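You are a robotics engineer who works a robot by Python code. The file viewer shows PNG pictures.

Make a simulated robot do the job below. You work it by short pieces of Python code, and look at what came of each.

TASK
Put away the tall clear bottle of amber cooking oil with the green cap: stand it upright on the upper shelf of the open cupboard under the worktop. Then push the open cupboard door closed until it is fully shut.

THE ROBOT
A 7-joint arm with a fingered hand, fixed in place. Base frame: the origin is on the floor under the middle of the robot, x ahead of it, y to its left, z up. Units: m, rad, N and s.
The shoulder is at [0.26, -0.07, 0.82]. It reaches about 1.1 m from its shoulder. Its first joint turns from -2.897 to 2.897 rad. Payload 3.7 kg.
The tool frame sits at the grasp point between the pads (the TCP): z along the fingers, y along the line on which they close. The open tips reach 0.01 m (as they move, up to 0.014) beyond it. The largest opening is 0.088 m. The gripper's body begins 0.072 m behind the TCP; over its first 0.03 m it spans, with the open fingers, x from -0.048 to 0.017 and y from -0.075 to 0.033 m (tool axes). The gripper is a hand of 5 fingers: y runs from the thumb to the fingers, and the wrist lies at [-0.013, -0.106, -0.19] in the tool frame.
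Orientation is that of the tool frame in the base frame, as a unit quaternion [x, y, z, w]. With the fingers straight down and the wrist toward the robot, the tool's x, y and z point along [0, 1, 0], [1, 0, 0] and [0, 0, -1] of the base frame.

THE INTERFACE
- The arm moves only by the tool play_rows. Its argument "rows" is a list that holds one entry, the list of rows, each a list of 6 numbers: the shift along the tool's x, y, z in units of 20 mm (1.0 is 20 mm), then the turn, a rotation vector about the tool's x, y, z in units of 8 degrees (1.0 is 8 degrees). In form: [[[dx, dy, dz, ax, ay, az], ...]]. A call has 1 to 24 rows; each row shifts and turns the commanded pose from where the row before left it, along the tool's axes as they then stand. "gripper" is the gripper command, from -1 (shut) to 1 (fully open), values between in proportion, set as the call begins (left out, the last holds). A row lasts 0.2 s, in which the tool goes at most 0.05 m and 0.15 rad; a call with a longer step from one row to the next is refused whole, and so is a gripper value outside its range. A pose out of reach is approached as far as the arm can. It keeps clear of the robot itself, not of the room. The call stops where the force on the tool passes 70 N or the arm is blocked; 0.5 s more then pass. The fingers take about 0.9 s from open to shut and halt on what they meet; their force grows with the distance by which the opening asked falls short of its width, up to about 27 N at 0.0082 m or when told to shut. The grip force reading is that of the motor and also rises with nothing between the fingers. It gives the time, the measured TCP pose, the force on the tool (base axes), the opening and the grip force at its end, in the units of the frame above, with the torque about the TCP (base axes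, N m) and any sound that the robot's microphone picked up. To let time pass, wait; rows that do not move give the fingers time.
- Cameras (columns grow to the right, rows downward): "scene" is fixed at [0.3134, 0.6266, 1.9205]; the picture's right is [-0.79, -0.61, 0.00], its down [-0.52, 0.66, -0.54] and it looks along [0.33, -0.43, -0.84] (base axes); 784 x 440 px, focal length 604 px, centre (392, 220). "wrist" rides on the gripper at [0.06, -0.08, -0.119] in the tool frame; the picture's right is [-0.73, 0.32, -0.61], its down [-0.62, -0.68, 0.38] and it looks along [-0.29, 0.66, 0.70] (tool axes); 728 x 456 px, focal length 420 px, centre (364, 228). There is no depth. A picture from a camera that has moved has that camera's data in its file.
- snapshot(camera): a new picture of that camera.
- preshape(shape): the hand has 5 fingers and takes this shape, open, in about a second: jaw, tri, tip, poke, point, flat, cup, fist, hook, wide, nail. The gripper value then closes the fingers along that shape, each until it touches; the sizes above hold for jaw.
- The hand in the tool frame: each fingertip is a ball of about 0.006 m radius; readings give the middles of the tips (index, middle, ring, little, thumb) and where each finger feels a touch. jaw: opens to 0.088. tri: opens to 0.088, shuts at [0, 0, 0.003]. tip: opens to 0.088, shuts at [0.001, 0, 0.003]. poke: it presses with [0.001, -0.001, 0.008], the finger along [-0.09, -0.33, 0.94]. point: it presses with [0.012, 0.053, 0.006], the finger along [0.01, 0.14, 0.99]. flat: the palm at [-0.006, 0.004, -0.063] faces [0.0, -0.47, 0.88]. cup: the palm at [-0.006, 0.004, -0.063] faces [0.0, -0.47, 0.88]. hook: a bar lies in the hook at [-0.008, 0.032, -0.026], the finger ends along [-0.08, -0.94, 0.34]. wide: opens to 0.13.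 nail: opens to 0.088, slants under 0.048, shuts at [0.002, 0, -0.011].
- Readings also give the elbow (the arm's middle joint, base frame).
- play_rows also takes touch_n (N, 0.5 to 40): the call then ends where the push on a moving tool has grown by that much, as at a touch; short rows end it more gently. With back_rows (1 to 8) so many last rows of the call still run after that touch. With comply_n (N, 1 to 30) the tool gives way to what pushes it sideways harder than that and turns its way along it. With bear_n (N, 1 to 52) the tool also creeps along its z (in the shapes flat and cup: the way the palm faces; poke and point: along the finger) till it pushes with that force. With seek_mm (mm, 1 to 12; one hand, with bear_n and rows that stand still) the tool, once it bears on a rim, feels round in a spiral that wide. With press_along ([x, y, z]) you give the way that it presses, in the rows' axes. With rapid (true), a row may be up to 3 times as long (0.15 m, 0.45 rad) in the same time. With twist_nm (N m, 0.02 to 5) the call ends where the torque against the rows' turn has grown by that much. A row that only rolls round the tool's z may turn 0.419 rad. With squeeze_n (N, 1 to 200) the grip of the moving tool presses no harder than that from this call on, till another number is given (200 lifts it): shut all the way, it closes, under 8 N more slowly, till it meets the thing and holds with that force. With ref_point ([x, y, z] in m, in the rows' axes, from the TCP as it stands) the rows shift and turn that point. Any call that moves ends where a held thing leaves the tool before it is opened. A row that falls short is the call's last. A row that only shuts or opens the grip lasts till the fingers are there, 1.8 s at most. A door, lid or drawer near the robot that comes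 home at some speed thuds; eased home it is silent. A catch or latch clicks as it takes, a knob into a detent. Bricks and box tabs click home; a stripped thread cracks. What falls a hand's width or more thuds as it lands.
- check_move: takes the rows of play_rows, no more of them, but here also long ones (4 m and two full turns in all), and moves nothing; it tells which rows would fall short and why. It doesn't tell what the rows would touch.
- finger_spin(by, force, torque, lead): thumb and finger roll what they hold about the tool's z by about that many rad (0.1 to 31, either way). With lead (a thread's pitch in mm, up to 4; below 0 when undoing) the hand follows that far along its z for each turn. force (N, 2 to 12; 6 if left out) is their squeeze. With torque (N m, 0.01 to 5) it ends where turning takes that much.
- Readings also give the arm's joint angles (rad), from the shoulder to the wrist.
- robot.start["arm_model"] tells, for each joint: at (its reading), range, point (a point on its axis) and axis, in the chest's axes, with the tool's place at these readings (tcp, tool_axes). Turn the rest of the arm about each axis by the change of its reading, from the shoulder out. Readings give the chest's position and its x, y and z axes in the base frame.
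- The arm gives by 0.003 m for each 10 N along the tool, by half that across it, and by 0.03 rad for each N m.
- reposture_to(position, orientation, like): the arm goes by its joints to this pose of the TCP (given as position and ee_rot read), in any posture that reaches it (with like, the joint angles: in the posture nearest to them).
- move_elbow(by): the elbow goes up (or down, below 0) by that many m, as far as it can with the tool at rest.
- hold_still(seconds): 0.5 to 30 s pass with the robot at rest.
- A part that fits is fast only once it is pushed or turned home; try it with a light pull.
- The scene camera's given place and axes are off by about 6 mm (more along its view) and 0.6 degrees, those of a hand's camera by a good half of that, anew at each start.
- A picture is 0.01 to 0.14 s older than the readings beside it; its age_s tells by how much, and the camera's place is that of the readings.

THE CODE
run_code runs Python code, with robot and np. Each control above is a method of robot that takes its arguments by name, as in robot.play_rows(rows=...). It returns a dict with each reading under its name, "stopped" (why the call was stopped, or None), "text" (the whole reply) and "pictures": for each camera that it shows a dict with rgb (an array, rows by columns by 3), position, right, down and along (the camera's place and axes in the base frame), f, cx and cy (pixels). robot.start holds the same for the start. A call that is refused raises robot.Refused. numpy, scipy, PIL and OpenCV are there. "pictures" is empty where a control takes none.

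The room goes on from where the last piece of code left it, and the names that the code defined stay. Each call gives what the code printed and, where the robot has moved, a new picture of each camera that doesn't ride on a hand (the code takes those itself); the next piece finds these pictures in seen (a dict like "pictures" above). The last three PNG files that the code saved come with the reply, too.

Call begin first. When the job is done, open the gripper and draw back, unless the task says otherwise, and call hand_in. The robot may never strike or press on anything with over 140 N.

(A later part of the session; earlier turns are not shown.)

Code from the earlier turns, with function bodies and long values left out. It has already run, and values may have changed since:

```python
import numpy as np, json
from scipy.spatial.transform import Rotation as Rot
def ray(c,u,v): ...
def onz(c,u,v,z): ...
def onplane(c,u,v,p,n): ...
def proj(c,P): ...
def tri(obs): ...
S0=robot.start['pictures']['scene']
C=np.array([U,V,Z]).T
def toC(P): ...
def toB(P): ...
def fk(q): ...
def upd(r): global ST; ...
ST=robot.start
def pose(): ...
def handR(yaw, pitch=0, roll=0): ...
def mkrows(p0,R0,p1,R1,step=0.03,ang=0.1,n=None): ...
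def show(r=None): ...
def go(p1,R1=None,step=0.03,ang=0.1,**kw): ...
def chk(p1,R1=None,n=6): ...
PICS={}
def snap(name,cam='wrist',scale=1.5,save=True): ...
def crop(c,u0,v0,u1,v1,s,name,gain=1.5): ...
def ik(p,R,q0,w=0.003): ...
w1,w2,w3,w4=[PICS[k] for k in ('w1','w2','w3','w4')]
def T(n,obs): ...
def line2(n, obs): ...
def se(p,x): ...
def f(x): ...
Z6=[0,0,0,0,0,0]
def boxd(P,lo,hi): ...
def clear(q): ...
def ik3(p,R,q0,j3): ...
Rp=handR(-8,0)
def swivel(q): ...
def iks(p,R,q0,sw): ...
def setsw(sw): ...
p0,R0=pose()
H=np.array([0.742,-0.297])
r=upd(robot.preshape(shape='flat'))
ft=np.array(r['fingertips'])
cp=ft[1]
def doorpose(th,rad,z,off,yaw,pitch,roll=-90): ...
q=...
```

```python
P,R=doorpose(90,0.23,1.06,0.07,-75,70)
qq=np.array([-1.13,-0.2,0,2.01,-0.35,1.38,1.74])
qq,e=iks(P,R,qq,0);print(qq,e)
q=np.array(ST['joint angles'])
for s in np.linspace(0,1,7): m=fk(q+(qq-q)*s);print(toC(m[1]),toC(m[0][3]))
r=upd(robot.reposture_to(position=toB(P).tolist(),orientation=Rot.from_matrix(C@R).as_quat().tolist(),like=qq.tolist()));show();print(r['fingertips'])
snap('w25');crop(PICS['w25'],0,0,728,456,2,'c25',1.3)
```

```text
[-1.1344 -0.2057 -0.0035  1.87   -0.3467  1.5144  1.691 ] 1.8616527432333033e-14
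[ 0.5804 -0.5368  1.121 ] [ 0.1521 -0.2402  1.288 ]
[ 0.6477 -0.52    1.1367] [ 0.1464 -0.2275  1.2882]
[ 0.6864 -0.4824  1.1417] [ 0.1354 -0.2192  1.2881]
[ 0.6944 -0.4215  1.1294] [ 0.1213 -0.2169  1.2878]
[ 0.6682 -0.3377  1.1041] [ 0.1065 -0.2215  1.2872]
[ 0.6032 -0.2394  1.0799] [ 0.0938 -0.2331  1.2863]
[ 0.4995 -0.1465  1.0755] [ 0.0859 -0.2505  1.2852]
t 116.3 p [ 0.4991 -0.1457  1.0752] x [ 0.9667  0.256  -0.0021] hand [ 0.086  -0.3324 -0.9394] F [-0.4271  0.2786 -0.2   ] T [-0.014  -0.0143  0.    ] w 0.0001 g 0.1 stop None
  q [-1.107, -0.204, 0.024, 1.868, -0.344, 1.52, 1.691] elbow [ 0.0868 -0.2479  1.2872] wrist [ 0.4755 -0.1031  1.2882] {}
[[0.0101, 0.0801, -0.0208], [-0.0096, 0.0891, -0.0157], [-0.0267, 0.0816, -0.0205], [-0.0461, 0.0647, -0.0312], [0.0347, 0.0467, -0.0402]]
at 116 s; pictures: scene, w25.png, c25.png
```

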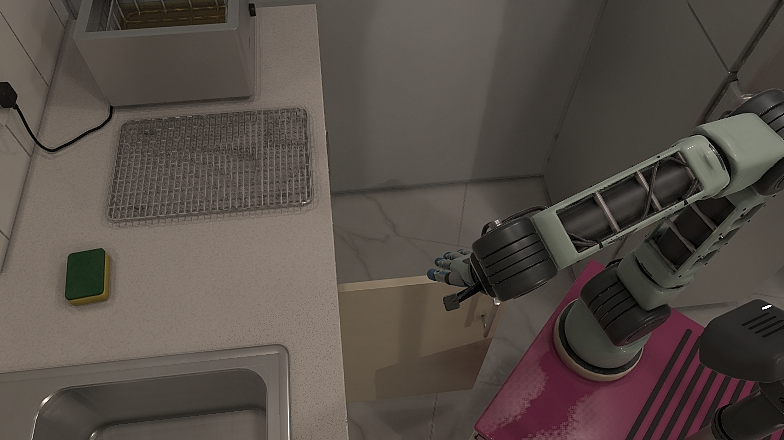

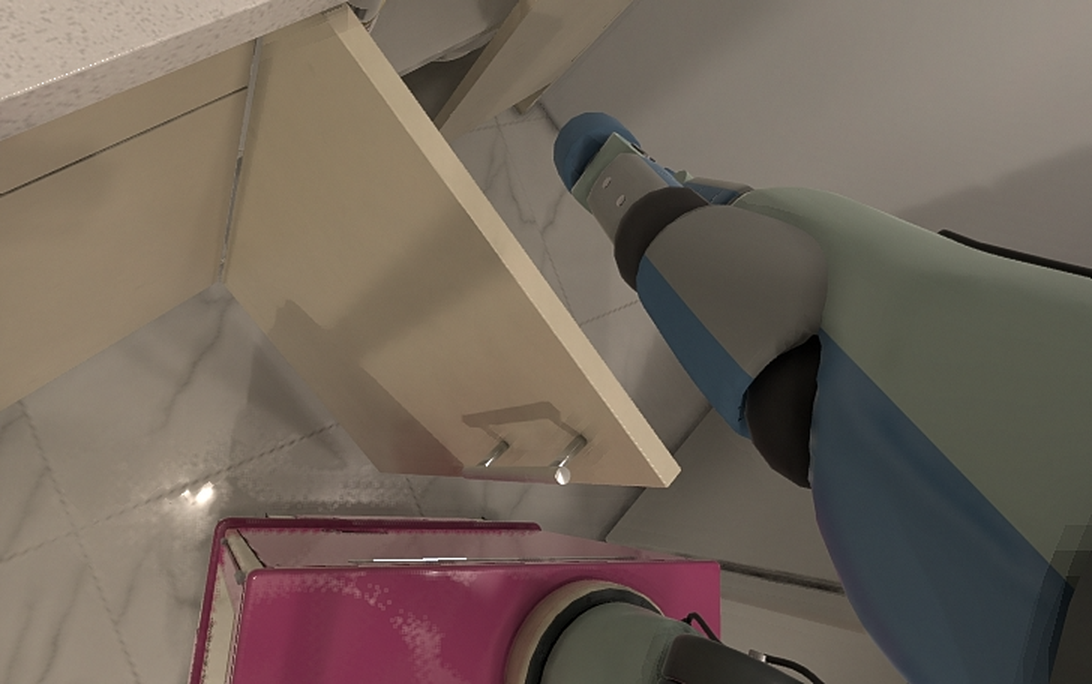

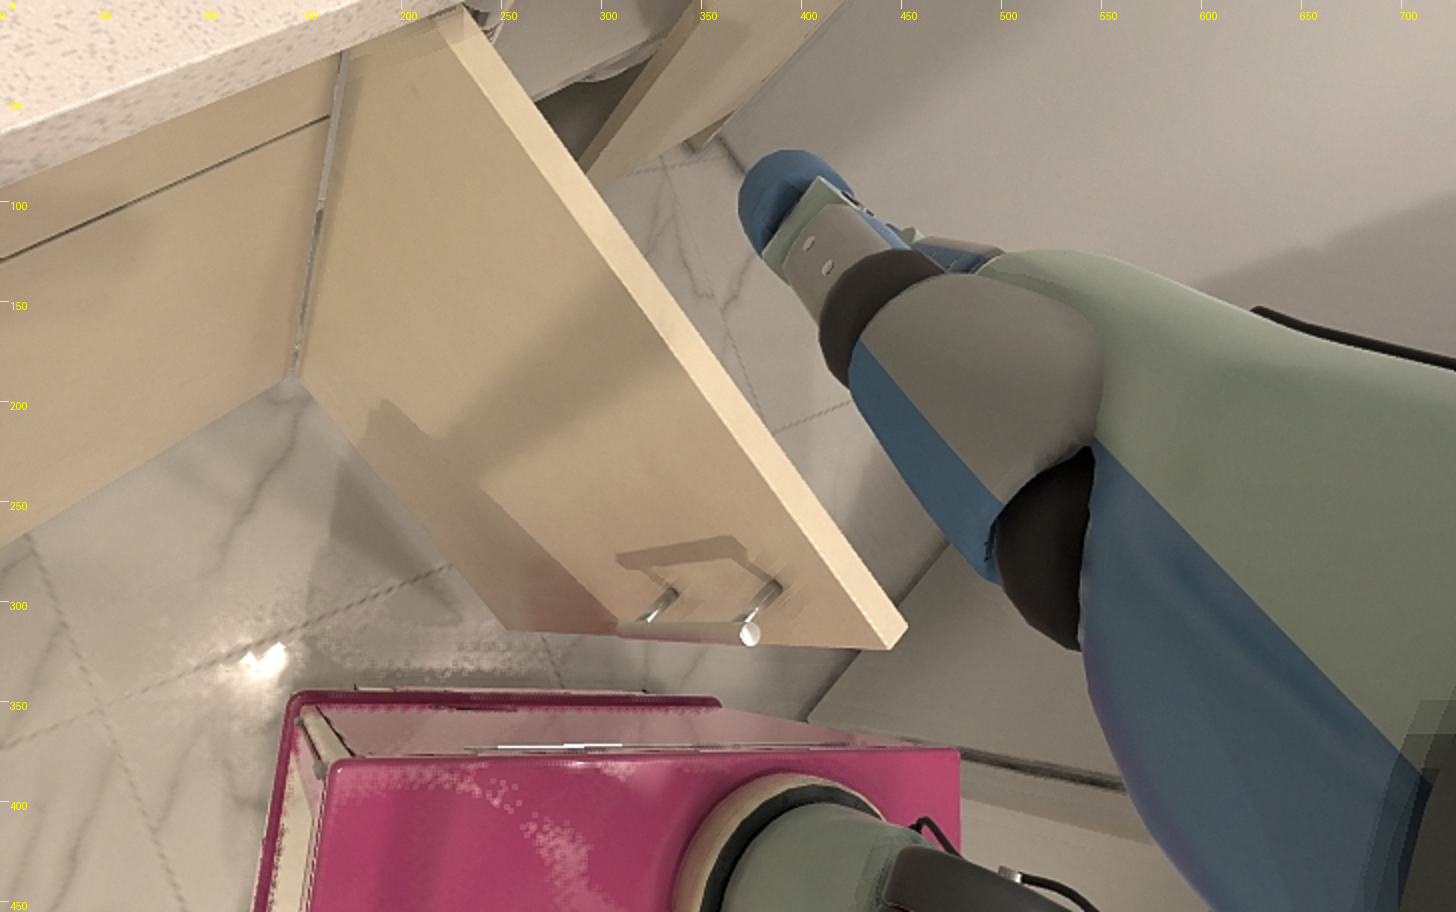

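```python
w25=PICS['w25'];cp=np.array(ST['fingertips'][1])
T('corner',[(S0,518,274),(w25,445,324)])
for u,v in [(445,324),(453,313),(219,10),(231,2)]: print(toC(onz(w25,u,v,0.868)))
T('handle top',[(S0,496,303),(w25,375,316)])
T('rhandle foot',[(w3,353,37),(w4,416,54),(PICS['w24'],439,48)])
def tip(): p,R=pose();return p+R@np.array(ST['fingertips'][1])
P,R=doorpose(90,0.235,0.80,0.065,-75,70)
go(P,R,step=0.025);print(tip())
P,R=doorpose(90,0.235,0.80,-0.015,-75,70)
go(P,R,step=0.004,touch_n=2.5);print(tip(),ST['fingertips'])
snap('w26')
```

```text
corner [ 0.3628 -0.2777  0.8988] [[0.2, 0.3], [0.5, -0.7]]
[ 0.3446 -0.2953  0.868 ]
[ 0.3455 -0.311   0.868 ]
[ 0.7066 -0.293   0.868 ]
[ 0.7091 -0.3079  0.868 ]
handle top [ 0.4144 -0.229   0.8884] [[0.0, -0.2], [-0.4, 0.3]]
rhandle foot [ 0.7368 -0.7248  0.6955] [[-0.5, -1.8], [-1.6, 1.7], [2.8, 0.2]]
t 119.0 p [ 0.4941 -0.1412  0.8105] x [ 0.9648  0.2629 -0.0008] hand [ 0.0884 -0.3274 -0.941 ] F [ 0.5727 -0.7014  0.1   ] T [-0.0286  0.028   0.    ] w 0.0001 g 0.1 stop None
  q [-1.044, -0.014, 0.103, 2.37, -0.45, 0.874, 1.986] elbow [ 0.1687 -0.2216  1.2877] wrist [ 0.4696 -0.1014  1.024 ] {}
[ 0.5085 -0.2303  0.7991]
t 123.6 p [ 0.4934 -0.2255  0.811 ] x [ 0.9648  0.2629 -0.0008] hand [ 0.0884 -0.3274 -0.941 ] F [0.4914 0.3585 1.1   ] T [0.007  0.0071 0.01  ] w 0.0001 g 0.1 stop None
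  q [-0.927, -0.061, -0.007, 2.419, -0.487, 0.799, 1.794] elbow [ 0.1488 -0.2322  1.2878] wrist [ 0.4681 -0.1832  1.0246] {}
[ 0.5077 -0.3147  0.7996] [[0.0101, 0.0801, -0.0208], [-0.0096, 0.0891, -0.0157], [-0.0267, 0.0816, -0.0205], [-0.0461, 0.0647, -0.0312], [0.0347, 0.0467, -0.0402]]
at 124 s; pictures: scene, w26.png
```

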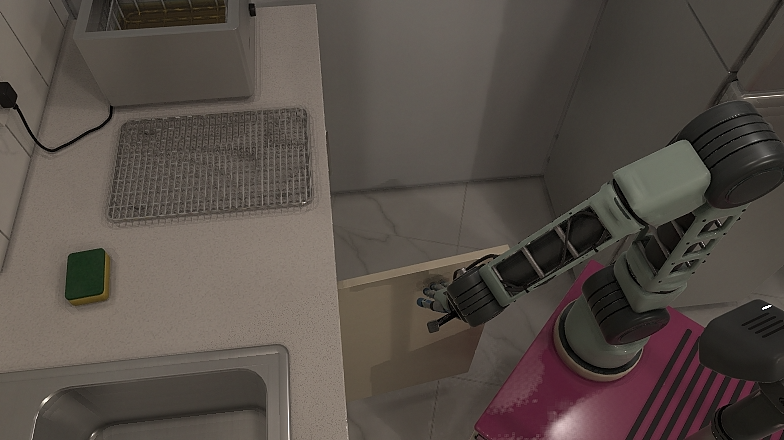

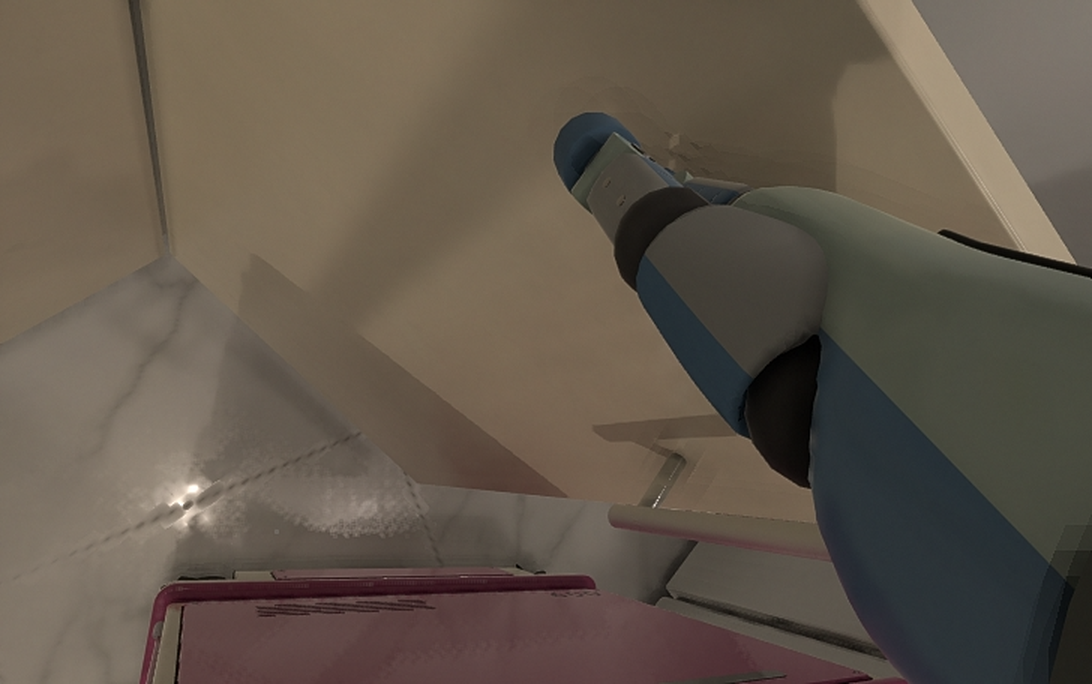

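```python
def arc(th):
    k=[0,15,30,50,70,82]
    return doorpose(th,np.interp(th,k,[.26,.255,.245,.235,.235,.235]),0.80,0.012,np.interp(th,k,[-3,-15,-28,-45,-60,-71]),np.interp(th,k,[60,63,66,70,70,70]))
for th in (74,64,54,44,34):
    r=go(*arc(th),step=0.006,ang=0.03,touch_n=8);print(th,tip())
    if r['stopped']:break
snap('w27')
```

```text
t 125.6 p [ 0.4804 -0.2645  0.8099] x [0.8994 0.437  0.0071] hand [ 0.1578 -0.3096 -0.9379] F [ 0.   0.  -0.1] T [0.0494 0.0076 0.01  ] w 0.0001 g 0.1 stop None
  q [-0.874, -0.112, -0.082, 2.471, -0.525, 0.691, 1.531] elbow [ 0.1255 -0.2359  1.2889] wrist [ 0.4475 -0.2279  1.0242] {}
74 [ 0.5111 -0.3495  0.7992]
t 128.0 p [ 0.4837 -0.3106  0.8123] x [0.8235 0.5673 0.0012] hand [ 0.1949 -0.2809 -0.9399] F [-0.2899  0.7042 -0.1   ] T [-0.0354  0.0067 -0.02  ] w 0.0001 g 0.0 stop None
  q [-0.897, -0.113, -0.257, 2.464, -0.515, 0.606, 1.232] elbow [ 0.1247 -0.2407  1.2901] wrist [ 0.4463 -0.279   1.0257] {}
64 [ 0.5268 -0.39    0.8011]
t 130.2 p [ 0.4917 -0.3529  0.8122] x [ 0.743   0.6693 -0.0051] hand [ 0.2245 -0.2564 -0.9404] F [-0.7743 -0.3613 -1.2   ] T [-0.028  -0.0286  0.    ] w 0.0001 g 0.0 stop None
  q [-0.862, -0.079, -0.361, 2.431, -0.431, 0.529, 0.908] elbow [ 0.1389 -0.2465  1.2909] wrist [ 0.4521 -0.3257  1.025 ] {}
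54 [ 0.5446 -0.4261  0.801 ]
t 132.4 p [ 0.5039 -0.3942  0.8077] x [0.6412 0.7674 0.0039] hand [ 0.2802 -0.2294 -0.9323] F [ 0.7785 -0.0629 -0.3   ] T [-0.0001  0.0141  0.04  ] w 0.0001 g 0.1 stop None
  q [-0.829, -0.026, -0.457, 2.393, -0.272, 0.429, 0.52] elbow [ 0.1621 -0.2512  1.2873] wrist [ 0.4572 -0.3706  1.0202] {}
44 [ 0.5668 -0.4593  0.7984]
t 134.8 p [ 0.5247 -0.4355  0.8087] x [ 0.5208  0.8537 -0.0052] hand [ 0.3342 -0.2095 -0.9191] F [-0.7658 -1.2098 -0.3   ] T [-0.007  -0.0071  0.02  ] w 0.0001 g 0.1 stop None
  q [-0.752, 0.045, -0.49, 2.327, 0.007, 0.368, 0.028] elbow [ 0.1934 -0.2524  1.2822] wrist [ 0.4696 -0.414   1.0182] {}
34 [ 0.5967 -0.4907  0.8027]
at 135 s; pictures: scene, w27.png
```

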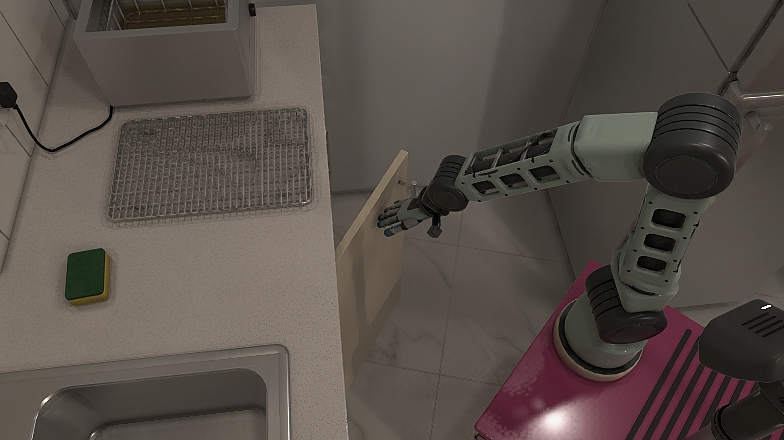

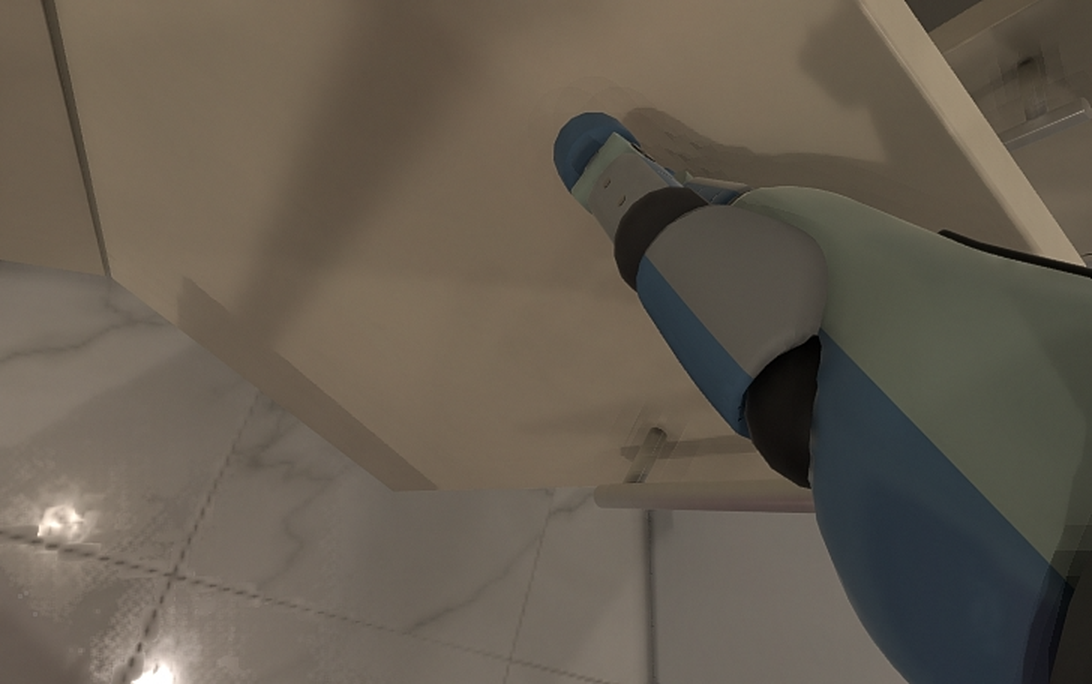

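```python
def arc(th):
    k=[0,15,30,50,70,82]
    return doorpose(th,np.interp(th,k,[.25,.25,.245,.235,.235,.235]),0.795,0.012,np.interp(th,k,[-3,-15,-28,-45,-60,-71]),np.interp(th,k,[58,62,66,70,70,70]))
for th in (24,14,6):
    r=go(*arc(th),step=0.004,ang=0.02,touch_n=8);print(th,tip());print([l for l in r['text'].split('\n') if 'sound' in l or 'hear' in l])
    if r['stopped']:break
snap('w28')
```

```text
t 137.6 p [ 0.5519 -0.4744  0.7956] x [0.3855 0.9227 0.0068] hand [ 0.4009 -0.1608 -0.9021] F [-0.4214 -0.2871  1.    ] T [ 0.035   0.0357 -0.05  ] w 0.0001 g 0.1 stop None
  q [-0.529, 0.143, -0.363, 2.255, 0.433, 0.344, -0.576] elbow [ 0.235  -0.2714  1.275 ] wrist [ 0.4848 -0.4613  1.0034] {}
24 [ 0.6317 -0.5181  0.7932]
[]
t 140.4 p [ 0.5839 -0.505   0.7929] x [ 0.2504  0.9681 -0.0003] hand [ 0.4596 -0.1191 -0.8803] F [-0.4299  0.5614 -0.1   ] T [-0.0067 -0.0354  0.02  ] w 0.0001 g 0.1 stop None
  q [-0.389, 0.22, -0.265, 2.164, 0.681, 0.377, -0.969] elbow [ 0.2663 -0.2972  1.2647] wrist [ 0.5072 -0.4976  0.9976] {}
14 [ 0.6691 -0.537   0.7949]
[]
t 142.8 p [ 0.6157 -0.5222  0.7889] x [ 0.1373  0.9905 -0.0075] hand [ 0.496  -0.0753 -0.8653] F [0.1344 0.7085 0.1   ] T [ 0.0141  0.0001 -0.03  ] w 0.0001 g 0.1 stop None
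  q [-0.295, 0.284, -0.176, 2.08, 0.78, 0.412, -1.168] elbow [ 0.2838 -0.3179  1.2592] wrist [ 0.5323 -0.5212  0.9927] {}
6 [ 0.7033 -0.5428  0.795 ]
['heard: click']
at 143 s; pictures: scene, w28.png
```

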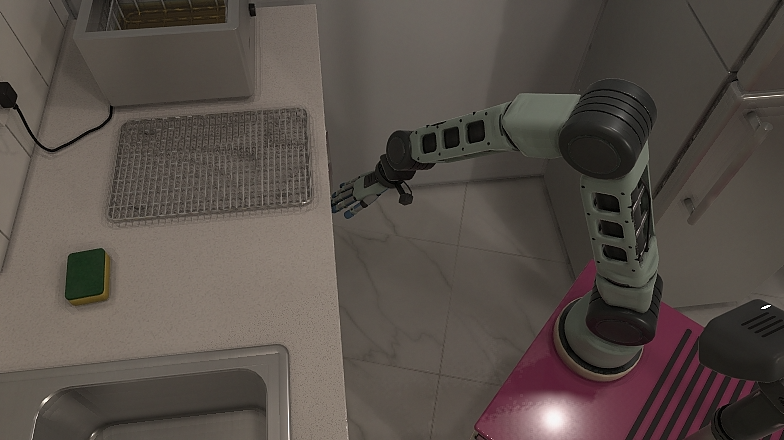

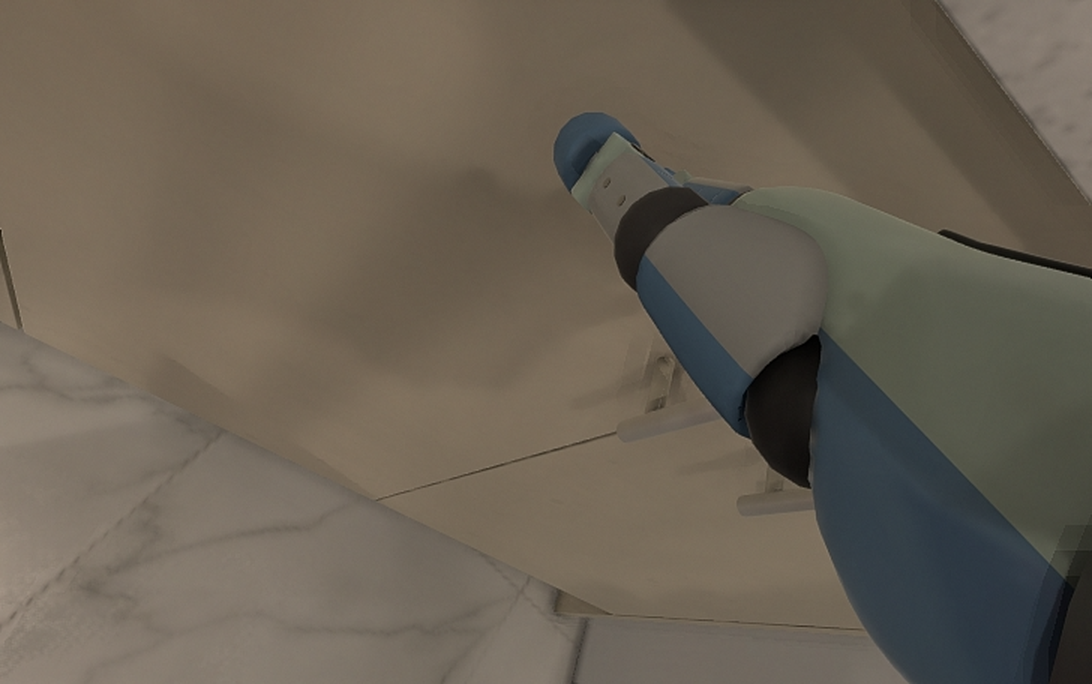

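```python
p0,R0=pose()
r=go(p0+[0.036,0,0],R0,step=0.0015,touch_n=3.5);print(tip());print(r['text'])
snap('w29')
p0,R0=pose()
go(p0+[-0.04,0,0],R0,step=0.008)
go((0.53,-0.53,0.84),handR(-3,50,-90),step=0.02)
snap('w30');crop(PICS['w30'],0,0,728,456,2,'c30',1.5)
```

```text
t 149.2 p [ 0.6494 -0.5226  0.7903] x [ 0.1349  0.9909 -0.0029] hand [ 0.5006 -0.0707 -0.8631] F [-2.2626 -0.0226  1.1   ] T [-0.0143  0.014  -0.05  ] w 0.0001 g 0.1 stop stopped in row 1: the force on the tool changed by as much as was asked; the commanded pose now lies on the row's line, as far along as the tool got
  q [-0.332, 0.333, -0.182, 2.007, 0.747, 0.422, -1.096] elbow [ 0.3043 -0.3215  1.2461] wrist [ 0.5651 -0.5219  0.9921] {'touch': [None, [-0.0041, 0.0935, -0.0142], None, None, None]}
[ 0.737  -0.5421  0.7936]
clock: 149.2
position: [0.8296, 0.0814, 0.7903]
ee_rot: [0.448, 0.892, -0.053, -0.025]
wrist_force: [-1.6, -1.6, 1.1]
wrist_torque: [-0.02, 0.0, -0.05]
width: 0.0001
grip_force: 0.1
shape: flat
fingertips: [[0.0101, 0.0801, -0.0208], [-0.0075, 0.0884, -0.0137], [-0.0267, 0.0816, -0.0205], [-0.0461, 0.0647, -0.0312], [0.0347, 0.0467, -0.0402]]
touch: [-, [-0.0041, 0.0935, -0.0142], -, -, -]
joint angles: [-0.332, 0.333, -0.182, 2.007, 0.747, 0.422, -1.096]
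elbow: [0.4424, -0.0166, 1.2461]
joints allow a turn about the tool's z of: [4.014, -3.316]
chest position: [0.2595, -0.0006, 0.8194]
chest axes: [[1.0, 0.0, -0.0011], [0.0, 1.0, 0.0002], [0.0011, -0.0002, 1.0]]
stopped in row 1: the force on the tool changed by as much as was asked; the commanded pose now lies on the row's line, as far along as the tool got
t 150.8 p [ 0.6097 -0.5233  0.7899] x [ 0.1348  0.9909 -0.0047] hand [ 0.5011 -0.0723 -0.8626] F [-0.7057 -0.1485  0.3   ] T [0.0283 0.0003 0.02  ] w 0.0001 g 0.1 stop None
  q [-0.269, 0.274, -0.154, 2.096, 0.787, 0.41, -1.185] elbow [ 0.2803 -0.3175  1.2582] wrist [ 0.5253 -0.5208  0.992 ] {}
t 152.1 p [ 0.5305 -0.5307  0.8394] x [ 0.0478  0.9989 -0.0011] hand [ 0.6387 -0.0314 -0.7691] F [ 0.9955 -0.5558  0.3   ] T [ 0.0071 -0.007   0.01  ] w 0.0001 g 0.0 stop None
  q [-0.035, 0.089, -0.094, 2.243, 1.087, 0.545, -1.674] elbow [ 0.1956 -0.2927  1.2795] wrist [ 0.4145 -0.535   1.0263] {}
at 152 s; pictures: scene, w29.png, w30.png, c30.png
```

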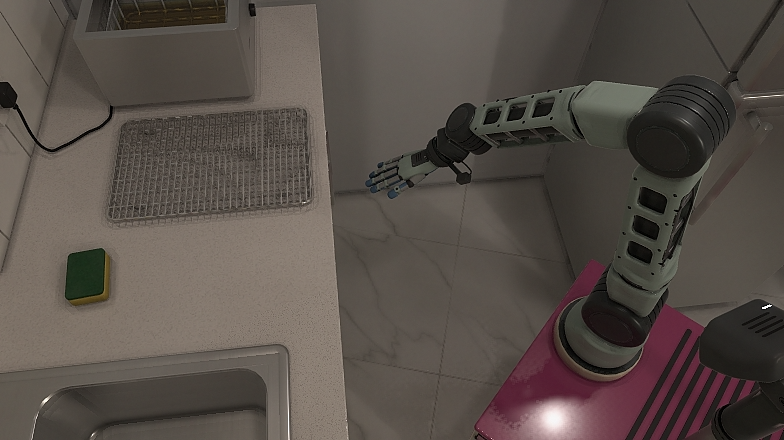

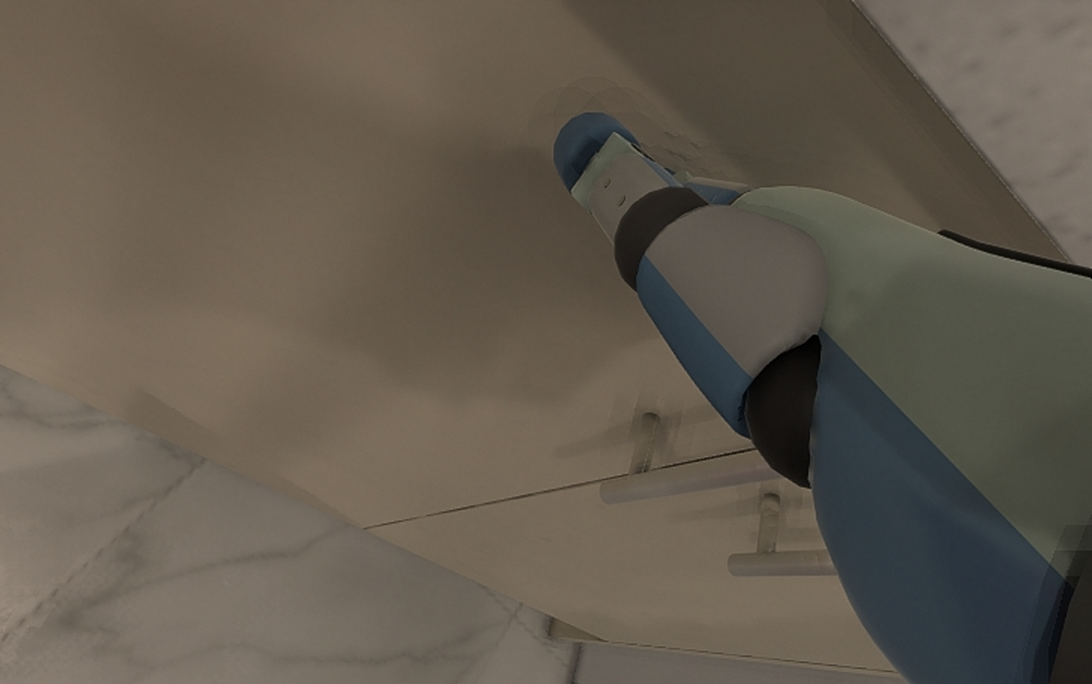

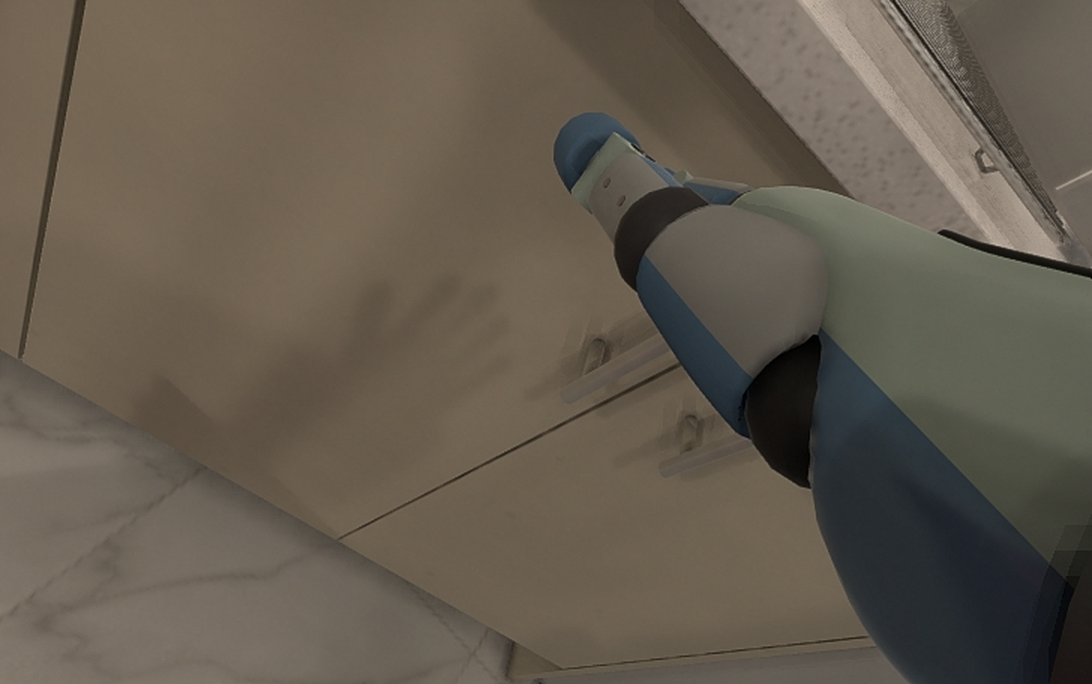

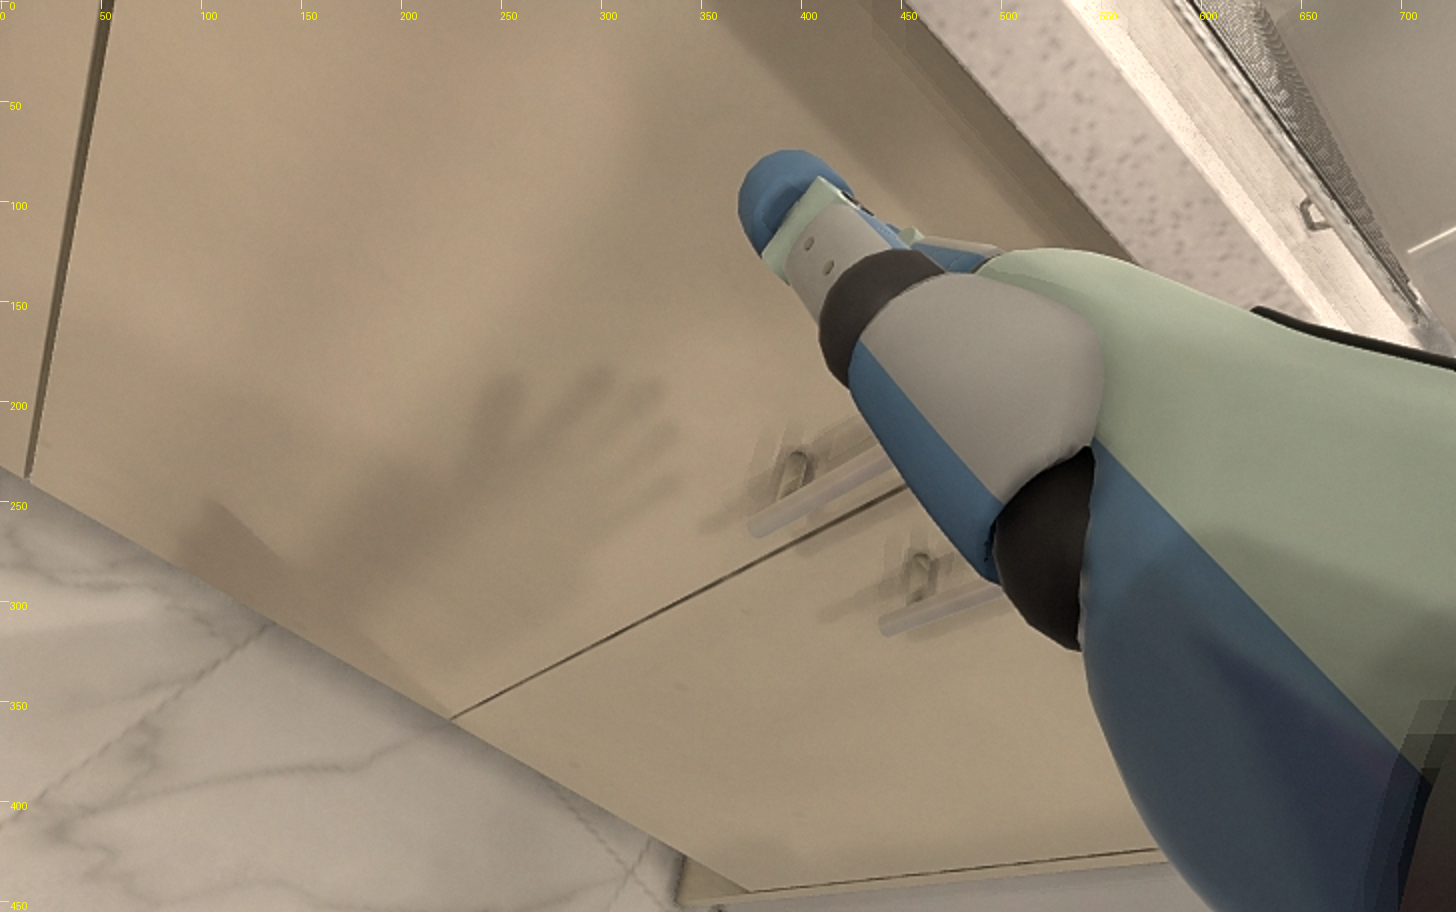

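```python
go((0.48,-0.55,1.05),handR(-3,55,-90),step=0.025)
r=upd(robot.preshape(shape='jaw'))
r=upd(robot.play_rows(rows=[[Z6]*5],gripper=1,squeeze_n=200))
r=upd(robot.hold_still(seconds=2));print(r['text'])
snap('w31')
```

```text
t 154.3 p [ 0.4788 -0.5495  1.0495] x [0.0585 0.9983 0.0011] hand [ 0.5768 -0.0329 -0.8165] F [-0.1442  0.2814 -0.3   ] T [-0.0141 -0.0001 -0.01  ] w 0.0001 g 0.1 stop None
  q [0.009, -0.113, -0.133, 1.888, 0.527, 1.005, -1.066] elbow [ 0.1226 -0.2268  1.2888] wrist [ 0.377  -0.5549  1.2451] {}
clock: 158.6
position: [0.7256, -0.0574, 1.049]
ee_rot: [0.414, 0.91, -0.013, -0.008]
wrist_force: [-0.2, 0.4, -0.1]
mean force: [0.12, 0.27, 0.04]
wrist_torque: [-0.03, 0.0, 0.04]
width: 0.0816
grip_force: 0.0
shape: jaw
fingertips: [[0.0052, 0.0497, 0.0026], [-0.0092, 0.0503, 0.0041], [-0.0229, 0.0513, -0.0003], [-0.0356, 0.0462, -0.0153], [-0.0001, -0.0505, 0.0013]]
joint angles: [0.009, -0.112, -0.133, 1.888, 0.529, 1.005, -1.068]
elbow: [0.2463, -0.0761, 1.2888]
chest position: [0.2593, -0.0008, 0.8194]
chest axes: [[1.0, 0.0, -0.0009], [0.0, 1.0, 0.0004], [0.0009, -0.0004, 1.0]]
at 159 s; pictures: scene, w31.png
```

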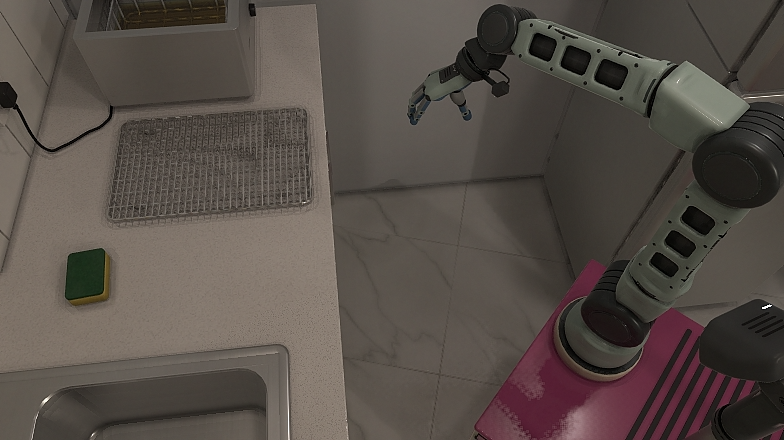

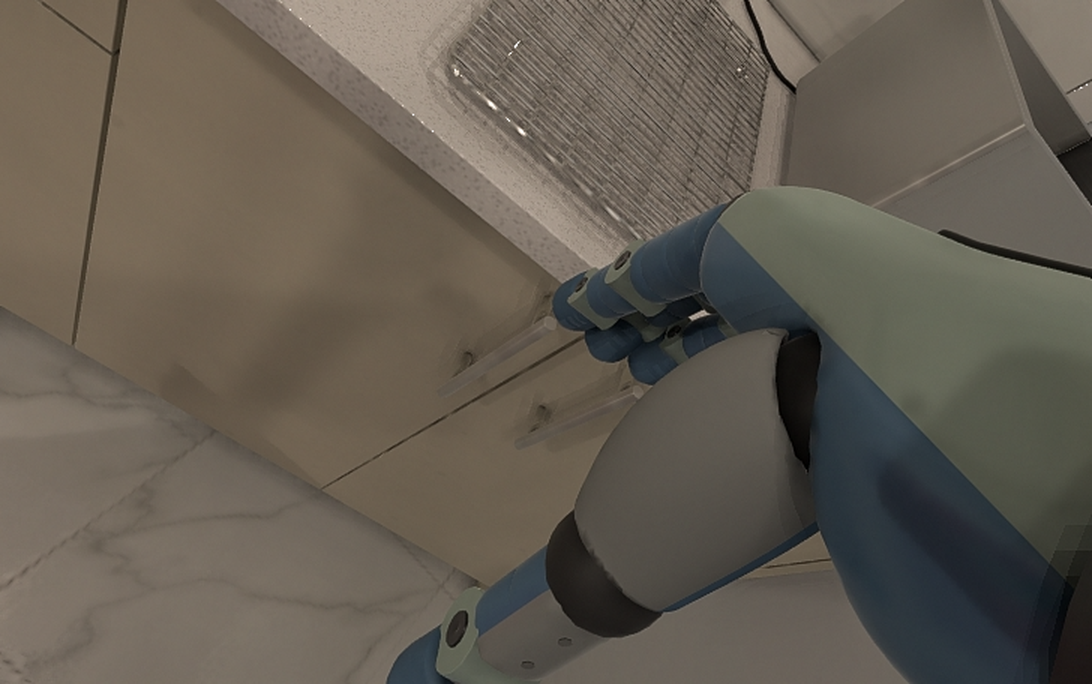

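Request:
hand_in()

```text
Handed in.
```

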